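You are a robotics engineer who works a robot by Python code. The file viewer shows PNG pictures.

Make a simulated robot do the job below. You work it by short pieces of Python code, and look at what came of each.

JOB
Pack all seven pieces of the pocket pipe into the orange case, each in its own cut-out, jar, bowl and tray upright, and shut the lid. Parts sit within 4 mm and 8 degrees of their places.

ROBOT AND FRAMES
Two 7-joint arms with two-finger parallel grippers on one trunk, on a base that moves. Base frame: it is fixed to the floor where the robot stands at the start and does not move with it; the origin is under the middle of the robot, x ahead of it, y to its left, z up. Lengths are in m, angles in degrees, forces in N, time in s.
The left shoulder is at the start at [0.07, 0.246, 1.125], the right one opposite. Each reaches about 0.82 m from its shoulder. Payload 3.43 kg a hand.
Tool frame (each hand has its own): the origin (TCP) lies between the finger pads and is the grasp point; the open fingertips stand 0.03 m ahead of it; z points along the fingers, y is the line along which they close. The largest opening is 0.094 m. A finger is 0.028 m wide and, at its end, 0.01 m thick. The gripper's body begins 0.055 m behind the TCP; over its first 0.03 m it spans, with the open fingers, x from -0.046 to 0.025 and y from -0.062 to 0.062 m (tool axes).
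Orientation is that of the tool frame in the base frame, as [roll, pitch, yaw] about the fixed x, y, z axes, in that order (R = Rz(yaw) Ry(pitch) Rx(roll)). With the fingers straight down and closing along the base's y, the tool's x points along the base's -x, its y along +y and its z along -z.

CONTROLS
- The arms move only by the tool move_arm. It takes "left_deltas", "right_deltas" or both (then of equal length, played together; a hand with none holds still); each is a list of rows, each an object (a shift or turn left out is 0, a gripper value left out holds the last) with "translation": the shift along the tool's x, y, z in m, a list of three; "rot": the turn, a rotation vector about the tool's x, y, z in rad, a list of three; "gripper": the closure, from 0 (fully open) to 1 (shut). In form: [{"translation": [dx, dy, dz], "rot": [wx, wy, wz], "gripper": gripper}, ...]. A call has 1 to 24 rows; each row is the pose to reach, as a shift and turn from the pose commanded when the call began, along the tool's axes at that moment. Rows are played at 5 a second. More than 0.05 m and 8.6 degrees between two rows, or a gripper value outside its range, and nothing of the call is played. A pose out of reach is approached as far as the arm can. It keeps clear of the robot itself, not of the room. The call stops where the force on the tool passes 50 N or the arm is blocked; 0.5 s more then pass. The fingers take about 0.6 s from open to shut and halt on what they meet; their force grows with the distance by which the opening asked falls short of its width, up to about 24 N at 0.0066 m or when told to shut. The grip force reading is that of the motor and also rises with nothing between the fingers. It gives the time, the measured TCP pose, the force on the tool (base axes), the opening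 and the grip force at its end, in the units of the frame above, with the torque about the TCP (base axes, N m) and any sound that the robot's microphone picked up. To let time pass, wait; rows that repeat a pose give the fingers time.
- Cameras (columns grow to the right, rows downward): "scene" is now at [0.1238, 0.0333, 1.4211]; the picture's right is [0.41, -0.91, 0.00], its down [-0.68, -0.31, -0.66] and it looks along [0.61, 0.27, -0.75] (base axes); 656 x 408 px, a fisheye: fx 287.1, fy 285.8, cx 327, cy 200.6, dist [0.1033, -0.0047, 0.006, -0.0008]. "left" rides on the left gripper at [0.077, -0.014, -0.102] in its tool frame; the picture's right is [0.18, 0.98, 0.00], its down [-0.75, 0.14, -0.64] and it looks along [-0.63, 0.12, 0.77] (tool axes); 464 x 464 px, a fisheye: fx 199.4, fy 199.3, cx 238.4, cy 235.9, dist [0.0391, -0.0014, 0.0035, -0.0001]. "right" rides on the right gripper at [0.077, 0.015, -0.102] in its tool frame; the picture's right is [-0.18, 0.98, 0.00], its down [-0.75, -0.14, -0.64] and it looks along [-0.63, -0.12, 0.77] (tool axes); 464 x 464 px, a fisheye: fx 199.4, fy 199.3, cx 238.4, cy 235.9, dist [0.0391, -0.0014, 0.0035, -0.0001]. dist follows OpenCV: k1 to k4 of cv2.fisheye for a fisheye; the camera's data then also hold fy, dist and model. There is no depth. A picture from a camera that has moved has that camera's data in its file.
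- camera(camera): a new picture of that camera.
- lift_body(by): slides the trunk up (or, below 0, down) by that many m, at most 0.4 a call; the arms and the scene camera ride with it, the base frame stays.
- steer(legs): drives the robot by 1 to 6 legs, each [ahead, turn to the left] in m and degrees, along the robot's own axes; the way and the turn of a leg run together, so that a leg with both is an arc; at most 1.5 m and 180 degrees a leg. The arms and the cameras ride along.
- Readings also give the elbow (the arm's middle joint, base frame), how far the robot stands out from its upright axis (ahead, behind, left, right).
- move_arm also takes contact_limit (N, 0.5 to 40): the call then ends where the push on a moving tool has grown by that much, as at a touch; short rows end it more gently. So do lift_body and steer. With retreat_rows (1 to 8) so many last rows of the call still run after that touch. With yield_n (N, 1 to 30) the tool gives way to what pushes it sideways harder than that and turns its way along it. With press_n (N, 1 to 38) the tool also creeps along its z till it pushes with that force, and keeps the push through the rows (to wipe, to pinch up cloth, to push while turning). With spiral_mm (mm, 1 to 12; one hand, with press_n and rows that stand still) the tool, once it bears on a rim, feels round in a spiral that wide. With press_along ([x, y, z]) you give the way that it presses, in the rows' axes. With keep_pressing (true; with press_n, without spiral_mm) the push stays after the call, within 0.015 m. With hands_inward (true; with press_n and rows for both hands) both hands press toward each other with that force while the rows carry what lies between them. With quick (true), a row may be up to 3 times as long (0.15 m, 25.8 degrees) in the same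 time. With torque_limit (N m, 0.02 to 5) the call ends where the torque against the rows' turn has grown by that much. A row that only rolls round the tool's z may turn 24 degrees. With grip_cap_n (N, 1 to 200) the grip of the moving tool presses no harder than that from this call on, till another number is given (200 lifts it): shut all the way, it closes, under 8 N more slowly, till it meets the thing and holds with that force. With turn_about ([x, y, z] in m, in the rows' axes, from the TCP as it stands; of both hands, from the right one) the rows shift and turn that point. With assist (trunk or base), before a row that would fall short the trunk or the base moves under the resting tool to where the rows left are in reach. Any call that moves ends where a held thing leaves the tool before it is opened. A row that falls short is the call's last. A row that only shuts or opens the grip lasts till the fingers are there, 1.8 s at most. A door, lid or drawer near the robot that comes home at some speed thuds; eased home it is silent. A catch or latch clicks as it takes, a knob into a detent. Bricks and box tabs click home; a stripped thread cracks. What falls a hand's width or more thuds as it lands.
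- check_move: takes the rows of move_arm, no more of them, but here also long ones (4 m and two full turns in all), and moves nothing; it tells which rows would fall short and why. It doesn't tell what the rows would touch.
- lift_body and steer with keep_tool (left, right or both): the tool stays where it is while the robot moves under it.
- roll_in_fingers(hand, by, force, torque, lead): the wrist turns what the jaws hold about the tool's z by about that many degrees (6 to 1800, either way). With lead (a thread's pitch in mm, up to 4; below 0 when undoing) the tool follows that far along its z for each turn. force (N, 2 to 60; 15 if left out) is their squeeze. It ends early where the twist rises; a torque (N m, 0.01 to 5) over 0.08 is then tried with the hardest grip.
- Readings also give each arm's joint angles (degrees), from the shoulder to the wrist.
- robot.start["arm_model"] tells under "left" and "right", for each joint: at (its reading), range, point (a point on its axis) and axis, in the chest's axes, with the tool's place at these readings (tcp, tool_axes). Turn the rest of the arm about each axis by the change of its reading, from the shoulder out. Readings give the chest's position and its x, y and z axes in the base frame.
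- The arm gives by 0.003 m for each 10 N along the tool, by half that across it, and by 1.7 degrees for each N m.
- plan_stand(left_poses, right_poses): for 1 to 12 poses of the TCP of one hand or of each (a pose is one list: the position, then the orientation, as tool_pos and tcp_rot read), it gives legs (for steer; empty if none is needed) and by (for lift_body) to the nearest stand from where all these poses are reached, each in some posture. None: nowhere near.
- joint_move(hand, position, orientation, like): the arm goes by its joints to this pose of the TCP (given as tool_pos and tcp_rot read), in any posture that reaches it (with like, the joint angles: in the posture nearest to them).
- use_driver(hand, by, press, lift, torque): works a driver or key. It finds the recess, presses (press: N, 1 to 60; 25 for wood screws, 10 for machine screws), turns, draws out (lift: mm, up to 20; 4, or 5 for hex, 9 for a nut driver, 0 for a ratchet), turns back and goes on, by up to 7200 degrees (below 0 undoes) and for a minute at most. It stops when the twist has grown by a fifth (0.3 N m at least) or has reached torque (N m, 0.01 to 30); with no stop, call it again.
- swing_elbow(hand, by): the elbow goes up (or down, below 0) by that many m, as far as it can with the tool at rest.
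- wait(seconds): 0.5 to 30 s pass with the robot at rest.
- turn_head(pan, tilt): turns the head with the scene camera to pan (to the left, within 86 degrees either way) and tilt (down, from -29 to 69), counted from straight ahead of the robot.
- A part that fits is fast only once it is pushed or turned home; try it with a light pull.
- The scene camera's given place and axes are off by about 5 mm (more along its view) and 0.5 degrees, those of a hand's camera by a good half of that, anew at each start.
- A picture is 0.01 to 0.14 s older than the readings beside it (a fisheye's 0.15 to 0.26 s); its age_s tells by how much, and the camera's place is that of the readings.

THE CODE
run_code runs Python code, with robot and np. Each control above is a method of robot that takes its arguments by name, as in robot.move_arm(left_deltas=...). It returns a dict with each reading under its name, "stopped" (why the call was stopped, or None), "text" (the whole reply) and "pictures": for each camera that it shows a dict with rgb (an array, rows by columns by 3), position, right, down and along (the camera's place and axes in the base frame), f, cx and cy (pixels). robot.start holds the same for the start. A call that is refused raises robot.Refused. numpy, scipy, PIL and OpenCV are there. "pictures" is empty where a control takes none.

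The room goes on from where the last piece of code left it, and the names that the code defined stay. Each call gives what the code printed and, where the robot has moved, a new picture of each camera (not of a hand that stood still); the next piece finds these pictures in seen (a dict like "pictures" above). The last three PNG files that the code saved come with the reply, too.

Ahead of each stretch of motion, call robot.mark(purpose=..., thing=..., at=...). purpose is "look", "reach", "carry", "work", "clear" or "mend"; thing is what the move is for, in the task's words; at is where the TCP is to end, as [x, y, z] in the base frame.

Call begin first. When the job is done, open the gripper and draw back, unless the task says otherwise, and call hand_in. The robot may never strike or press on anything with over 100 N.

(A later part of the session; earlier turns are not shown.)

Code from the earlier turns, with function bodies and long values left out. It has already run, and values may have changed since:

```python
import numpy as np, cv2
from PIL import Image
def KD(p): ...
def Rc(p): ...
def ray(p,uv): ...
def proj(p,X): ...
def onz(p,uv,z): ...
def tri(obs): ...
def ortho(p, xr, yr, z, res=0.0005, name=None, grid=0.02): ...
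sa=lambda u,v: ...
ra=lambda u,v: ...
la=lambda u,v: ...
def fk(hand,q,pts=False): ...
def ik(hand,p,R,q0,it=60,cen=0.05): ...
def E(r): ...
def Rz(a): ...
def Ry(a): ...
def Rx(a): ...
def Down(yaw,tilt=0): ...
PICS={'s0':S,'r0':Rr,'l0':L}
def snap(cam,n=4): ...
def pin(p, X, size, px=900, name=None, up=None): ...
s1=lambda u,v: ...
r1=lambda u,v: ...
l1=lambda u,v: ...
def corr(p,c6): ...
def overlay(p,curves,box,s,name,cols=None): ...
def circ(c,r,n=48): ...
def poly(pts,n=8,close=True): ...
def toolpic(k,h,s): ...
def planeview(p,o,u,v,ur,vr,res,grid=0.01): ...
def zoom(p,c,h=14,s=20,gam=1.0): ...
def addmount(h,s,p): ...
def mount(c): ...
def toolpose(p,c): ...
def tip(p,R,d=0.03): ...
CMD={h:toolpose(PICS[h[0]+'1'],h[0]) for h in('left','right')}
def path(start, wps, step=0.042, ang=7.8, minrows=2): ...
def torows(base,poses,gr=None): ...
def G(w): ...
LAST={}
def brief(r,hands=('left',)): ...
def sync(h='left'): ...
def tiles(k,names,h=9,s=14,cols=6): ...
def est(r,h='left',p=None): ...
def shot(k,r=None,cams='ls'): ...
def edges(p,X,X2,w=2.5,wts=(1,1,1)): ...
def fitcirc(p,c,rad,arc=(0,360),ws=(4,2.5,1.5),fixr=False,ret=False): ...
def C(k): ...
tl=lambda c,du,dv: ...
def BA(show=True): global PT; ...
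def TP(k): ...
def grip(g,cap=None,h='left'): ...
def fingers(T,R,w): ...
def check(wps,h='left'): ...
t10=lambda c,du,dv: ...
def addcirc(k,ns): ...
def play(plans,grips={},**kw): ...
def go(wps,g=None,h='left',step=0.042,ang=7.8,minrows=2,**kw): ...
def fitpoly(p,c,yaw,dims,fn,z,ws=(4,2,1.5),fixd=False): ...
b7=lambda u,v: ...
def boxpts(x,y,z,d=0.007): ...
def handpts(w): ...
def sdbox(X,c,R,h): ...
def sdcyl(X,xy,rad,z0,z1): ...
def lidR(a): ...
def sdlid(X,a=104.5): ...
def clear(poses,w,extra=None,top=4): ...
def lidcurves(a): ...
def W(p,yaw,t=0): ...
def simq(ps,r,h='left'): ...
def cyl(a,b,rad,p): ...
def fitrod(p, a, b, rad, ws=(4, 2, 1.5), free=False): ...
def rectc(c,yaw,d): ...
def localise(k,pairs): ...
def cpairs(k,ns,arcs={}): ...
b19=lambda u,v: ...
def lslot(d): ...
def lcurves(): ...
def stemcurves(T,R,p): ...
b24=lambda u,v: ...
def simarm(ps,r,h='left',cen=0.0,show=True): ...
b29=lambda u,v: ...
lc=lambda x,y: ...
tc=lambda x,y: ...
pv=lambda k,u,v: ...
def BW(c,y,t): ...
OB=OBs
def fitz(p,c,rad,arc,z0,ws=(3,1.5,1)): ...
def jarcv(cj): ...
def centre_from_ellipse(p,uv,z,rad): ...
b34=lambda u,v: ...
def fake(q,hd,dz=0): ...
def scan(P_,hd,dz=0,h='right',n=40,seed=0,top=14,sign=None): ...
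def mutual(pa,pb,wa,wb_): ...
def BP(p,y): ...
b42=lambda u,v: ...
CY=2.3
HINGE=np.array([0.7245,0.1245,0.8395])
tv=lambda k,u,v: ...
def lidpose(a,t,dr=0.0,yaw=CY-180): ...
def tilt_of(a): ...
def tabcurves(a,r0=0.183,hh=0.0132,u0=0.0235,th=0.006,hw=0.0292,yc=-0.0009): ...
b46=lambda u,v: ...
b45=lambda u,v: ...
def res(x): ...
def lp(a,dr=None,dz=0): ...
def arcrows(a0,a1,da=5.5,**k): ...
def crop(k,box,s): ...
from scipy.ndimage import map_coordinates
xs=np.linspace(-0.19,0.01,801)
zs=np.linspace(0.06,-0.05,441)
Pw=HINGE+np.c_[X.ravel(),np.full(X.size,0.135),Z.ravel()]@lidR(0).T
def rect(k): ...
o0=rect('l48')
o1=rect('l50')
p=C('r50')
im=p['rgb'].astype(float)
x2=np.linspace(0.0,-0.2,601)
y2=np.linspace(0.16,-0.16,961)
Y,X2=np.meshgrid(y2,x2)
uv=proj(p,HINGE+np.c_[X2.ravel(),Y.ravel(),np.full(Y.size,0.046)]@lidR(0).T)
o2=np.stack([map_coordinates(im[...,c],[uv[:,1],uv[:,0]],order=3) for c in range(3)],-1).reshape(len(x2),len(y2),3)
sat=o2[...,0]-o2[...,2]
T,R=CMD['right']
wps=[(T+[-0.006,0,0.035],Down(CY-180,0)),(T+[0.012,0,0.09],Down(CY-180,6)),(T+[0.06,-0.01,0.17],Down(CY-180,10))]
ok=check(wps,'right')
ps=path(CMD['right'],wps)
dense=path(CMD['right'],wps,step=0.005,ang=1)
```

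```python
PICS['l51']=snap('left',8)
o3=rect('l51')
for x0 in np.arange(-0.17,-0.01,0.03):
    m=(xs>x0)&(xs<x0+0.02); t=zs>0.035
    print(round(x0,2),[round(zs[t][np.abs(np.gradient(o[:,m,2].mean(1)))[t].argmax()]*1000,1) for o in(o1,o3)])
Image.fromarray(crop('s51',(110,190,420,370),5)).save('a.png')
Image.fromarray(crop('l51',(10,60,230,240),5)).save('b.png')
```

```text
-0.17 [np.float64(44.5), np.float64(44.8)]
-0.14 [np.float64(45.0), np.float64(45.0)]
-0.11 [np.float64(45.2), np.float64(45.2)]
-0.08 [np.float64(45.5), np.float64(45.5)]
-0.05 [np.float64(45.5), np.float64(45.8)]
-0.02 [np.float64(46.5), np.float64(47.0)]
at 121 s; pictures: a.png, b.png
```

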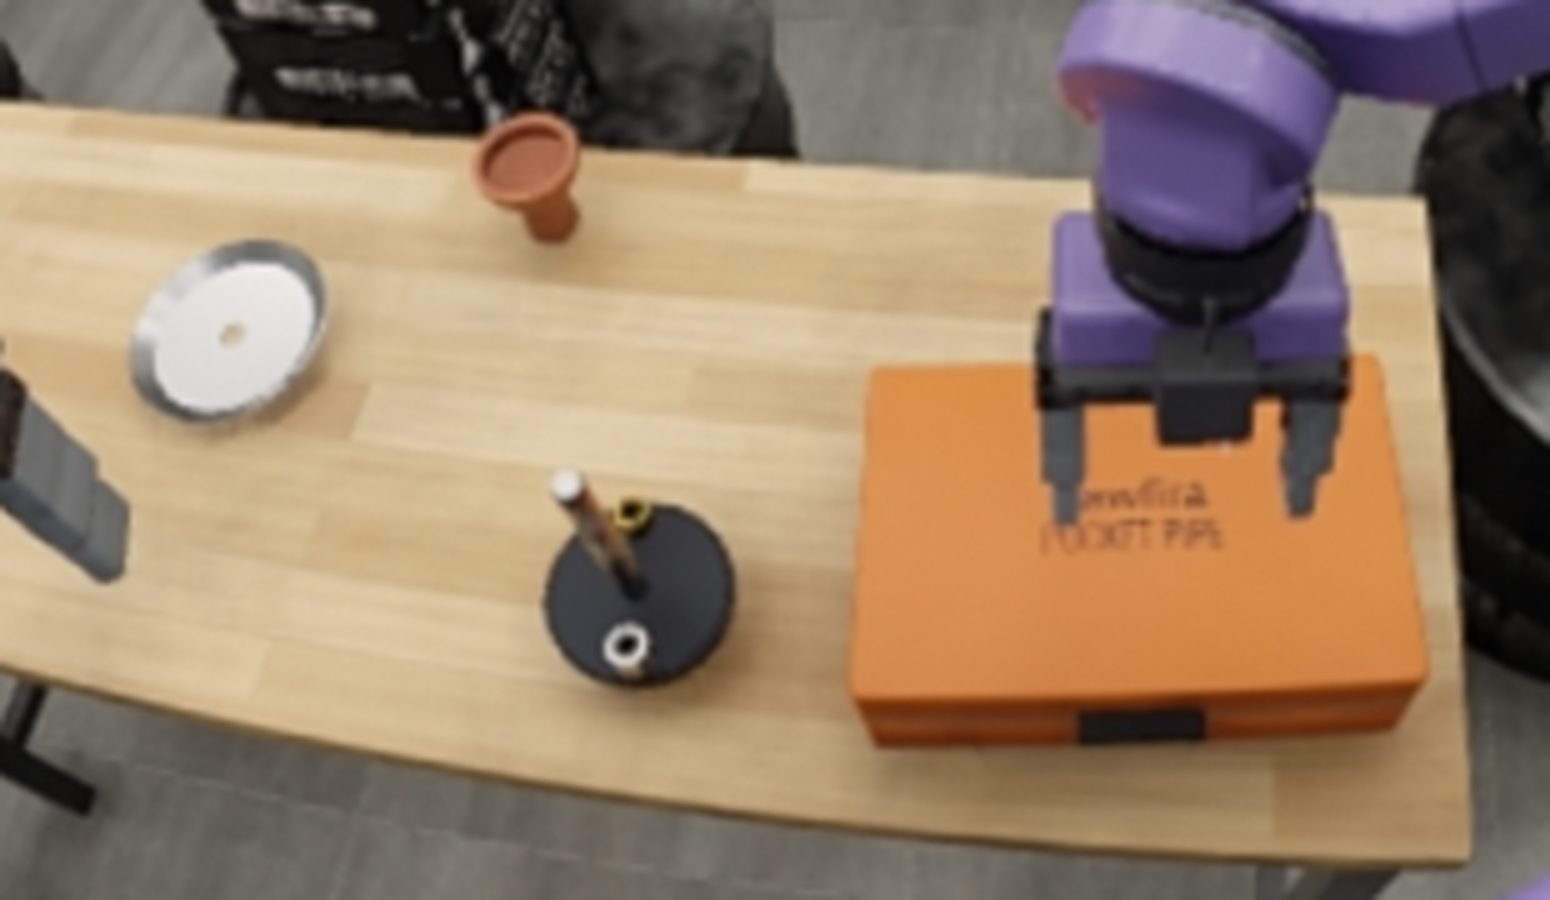

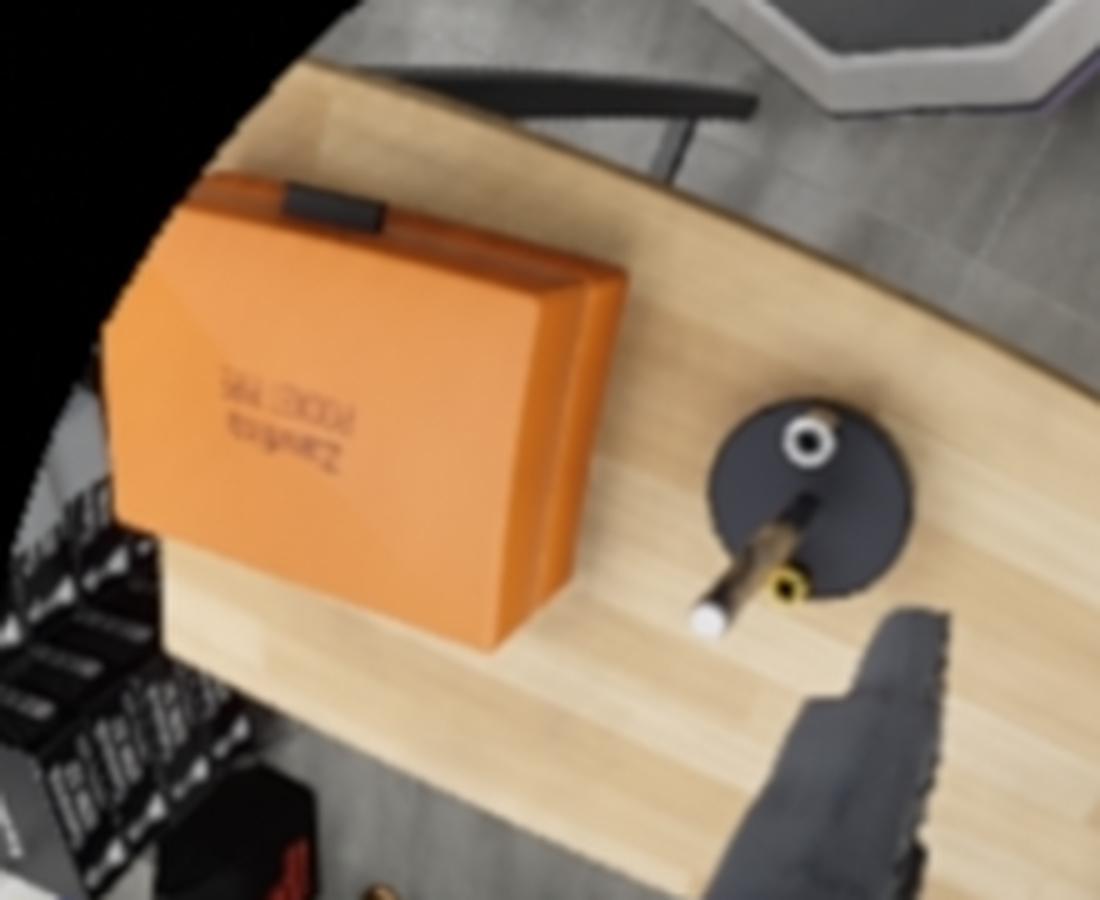

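Request:
hand_in()

```text
Handed in.
```

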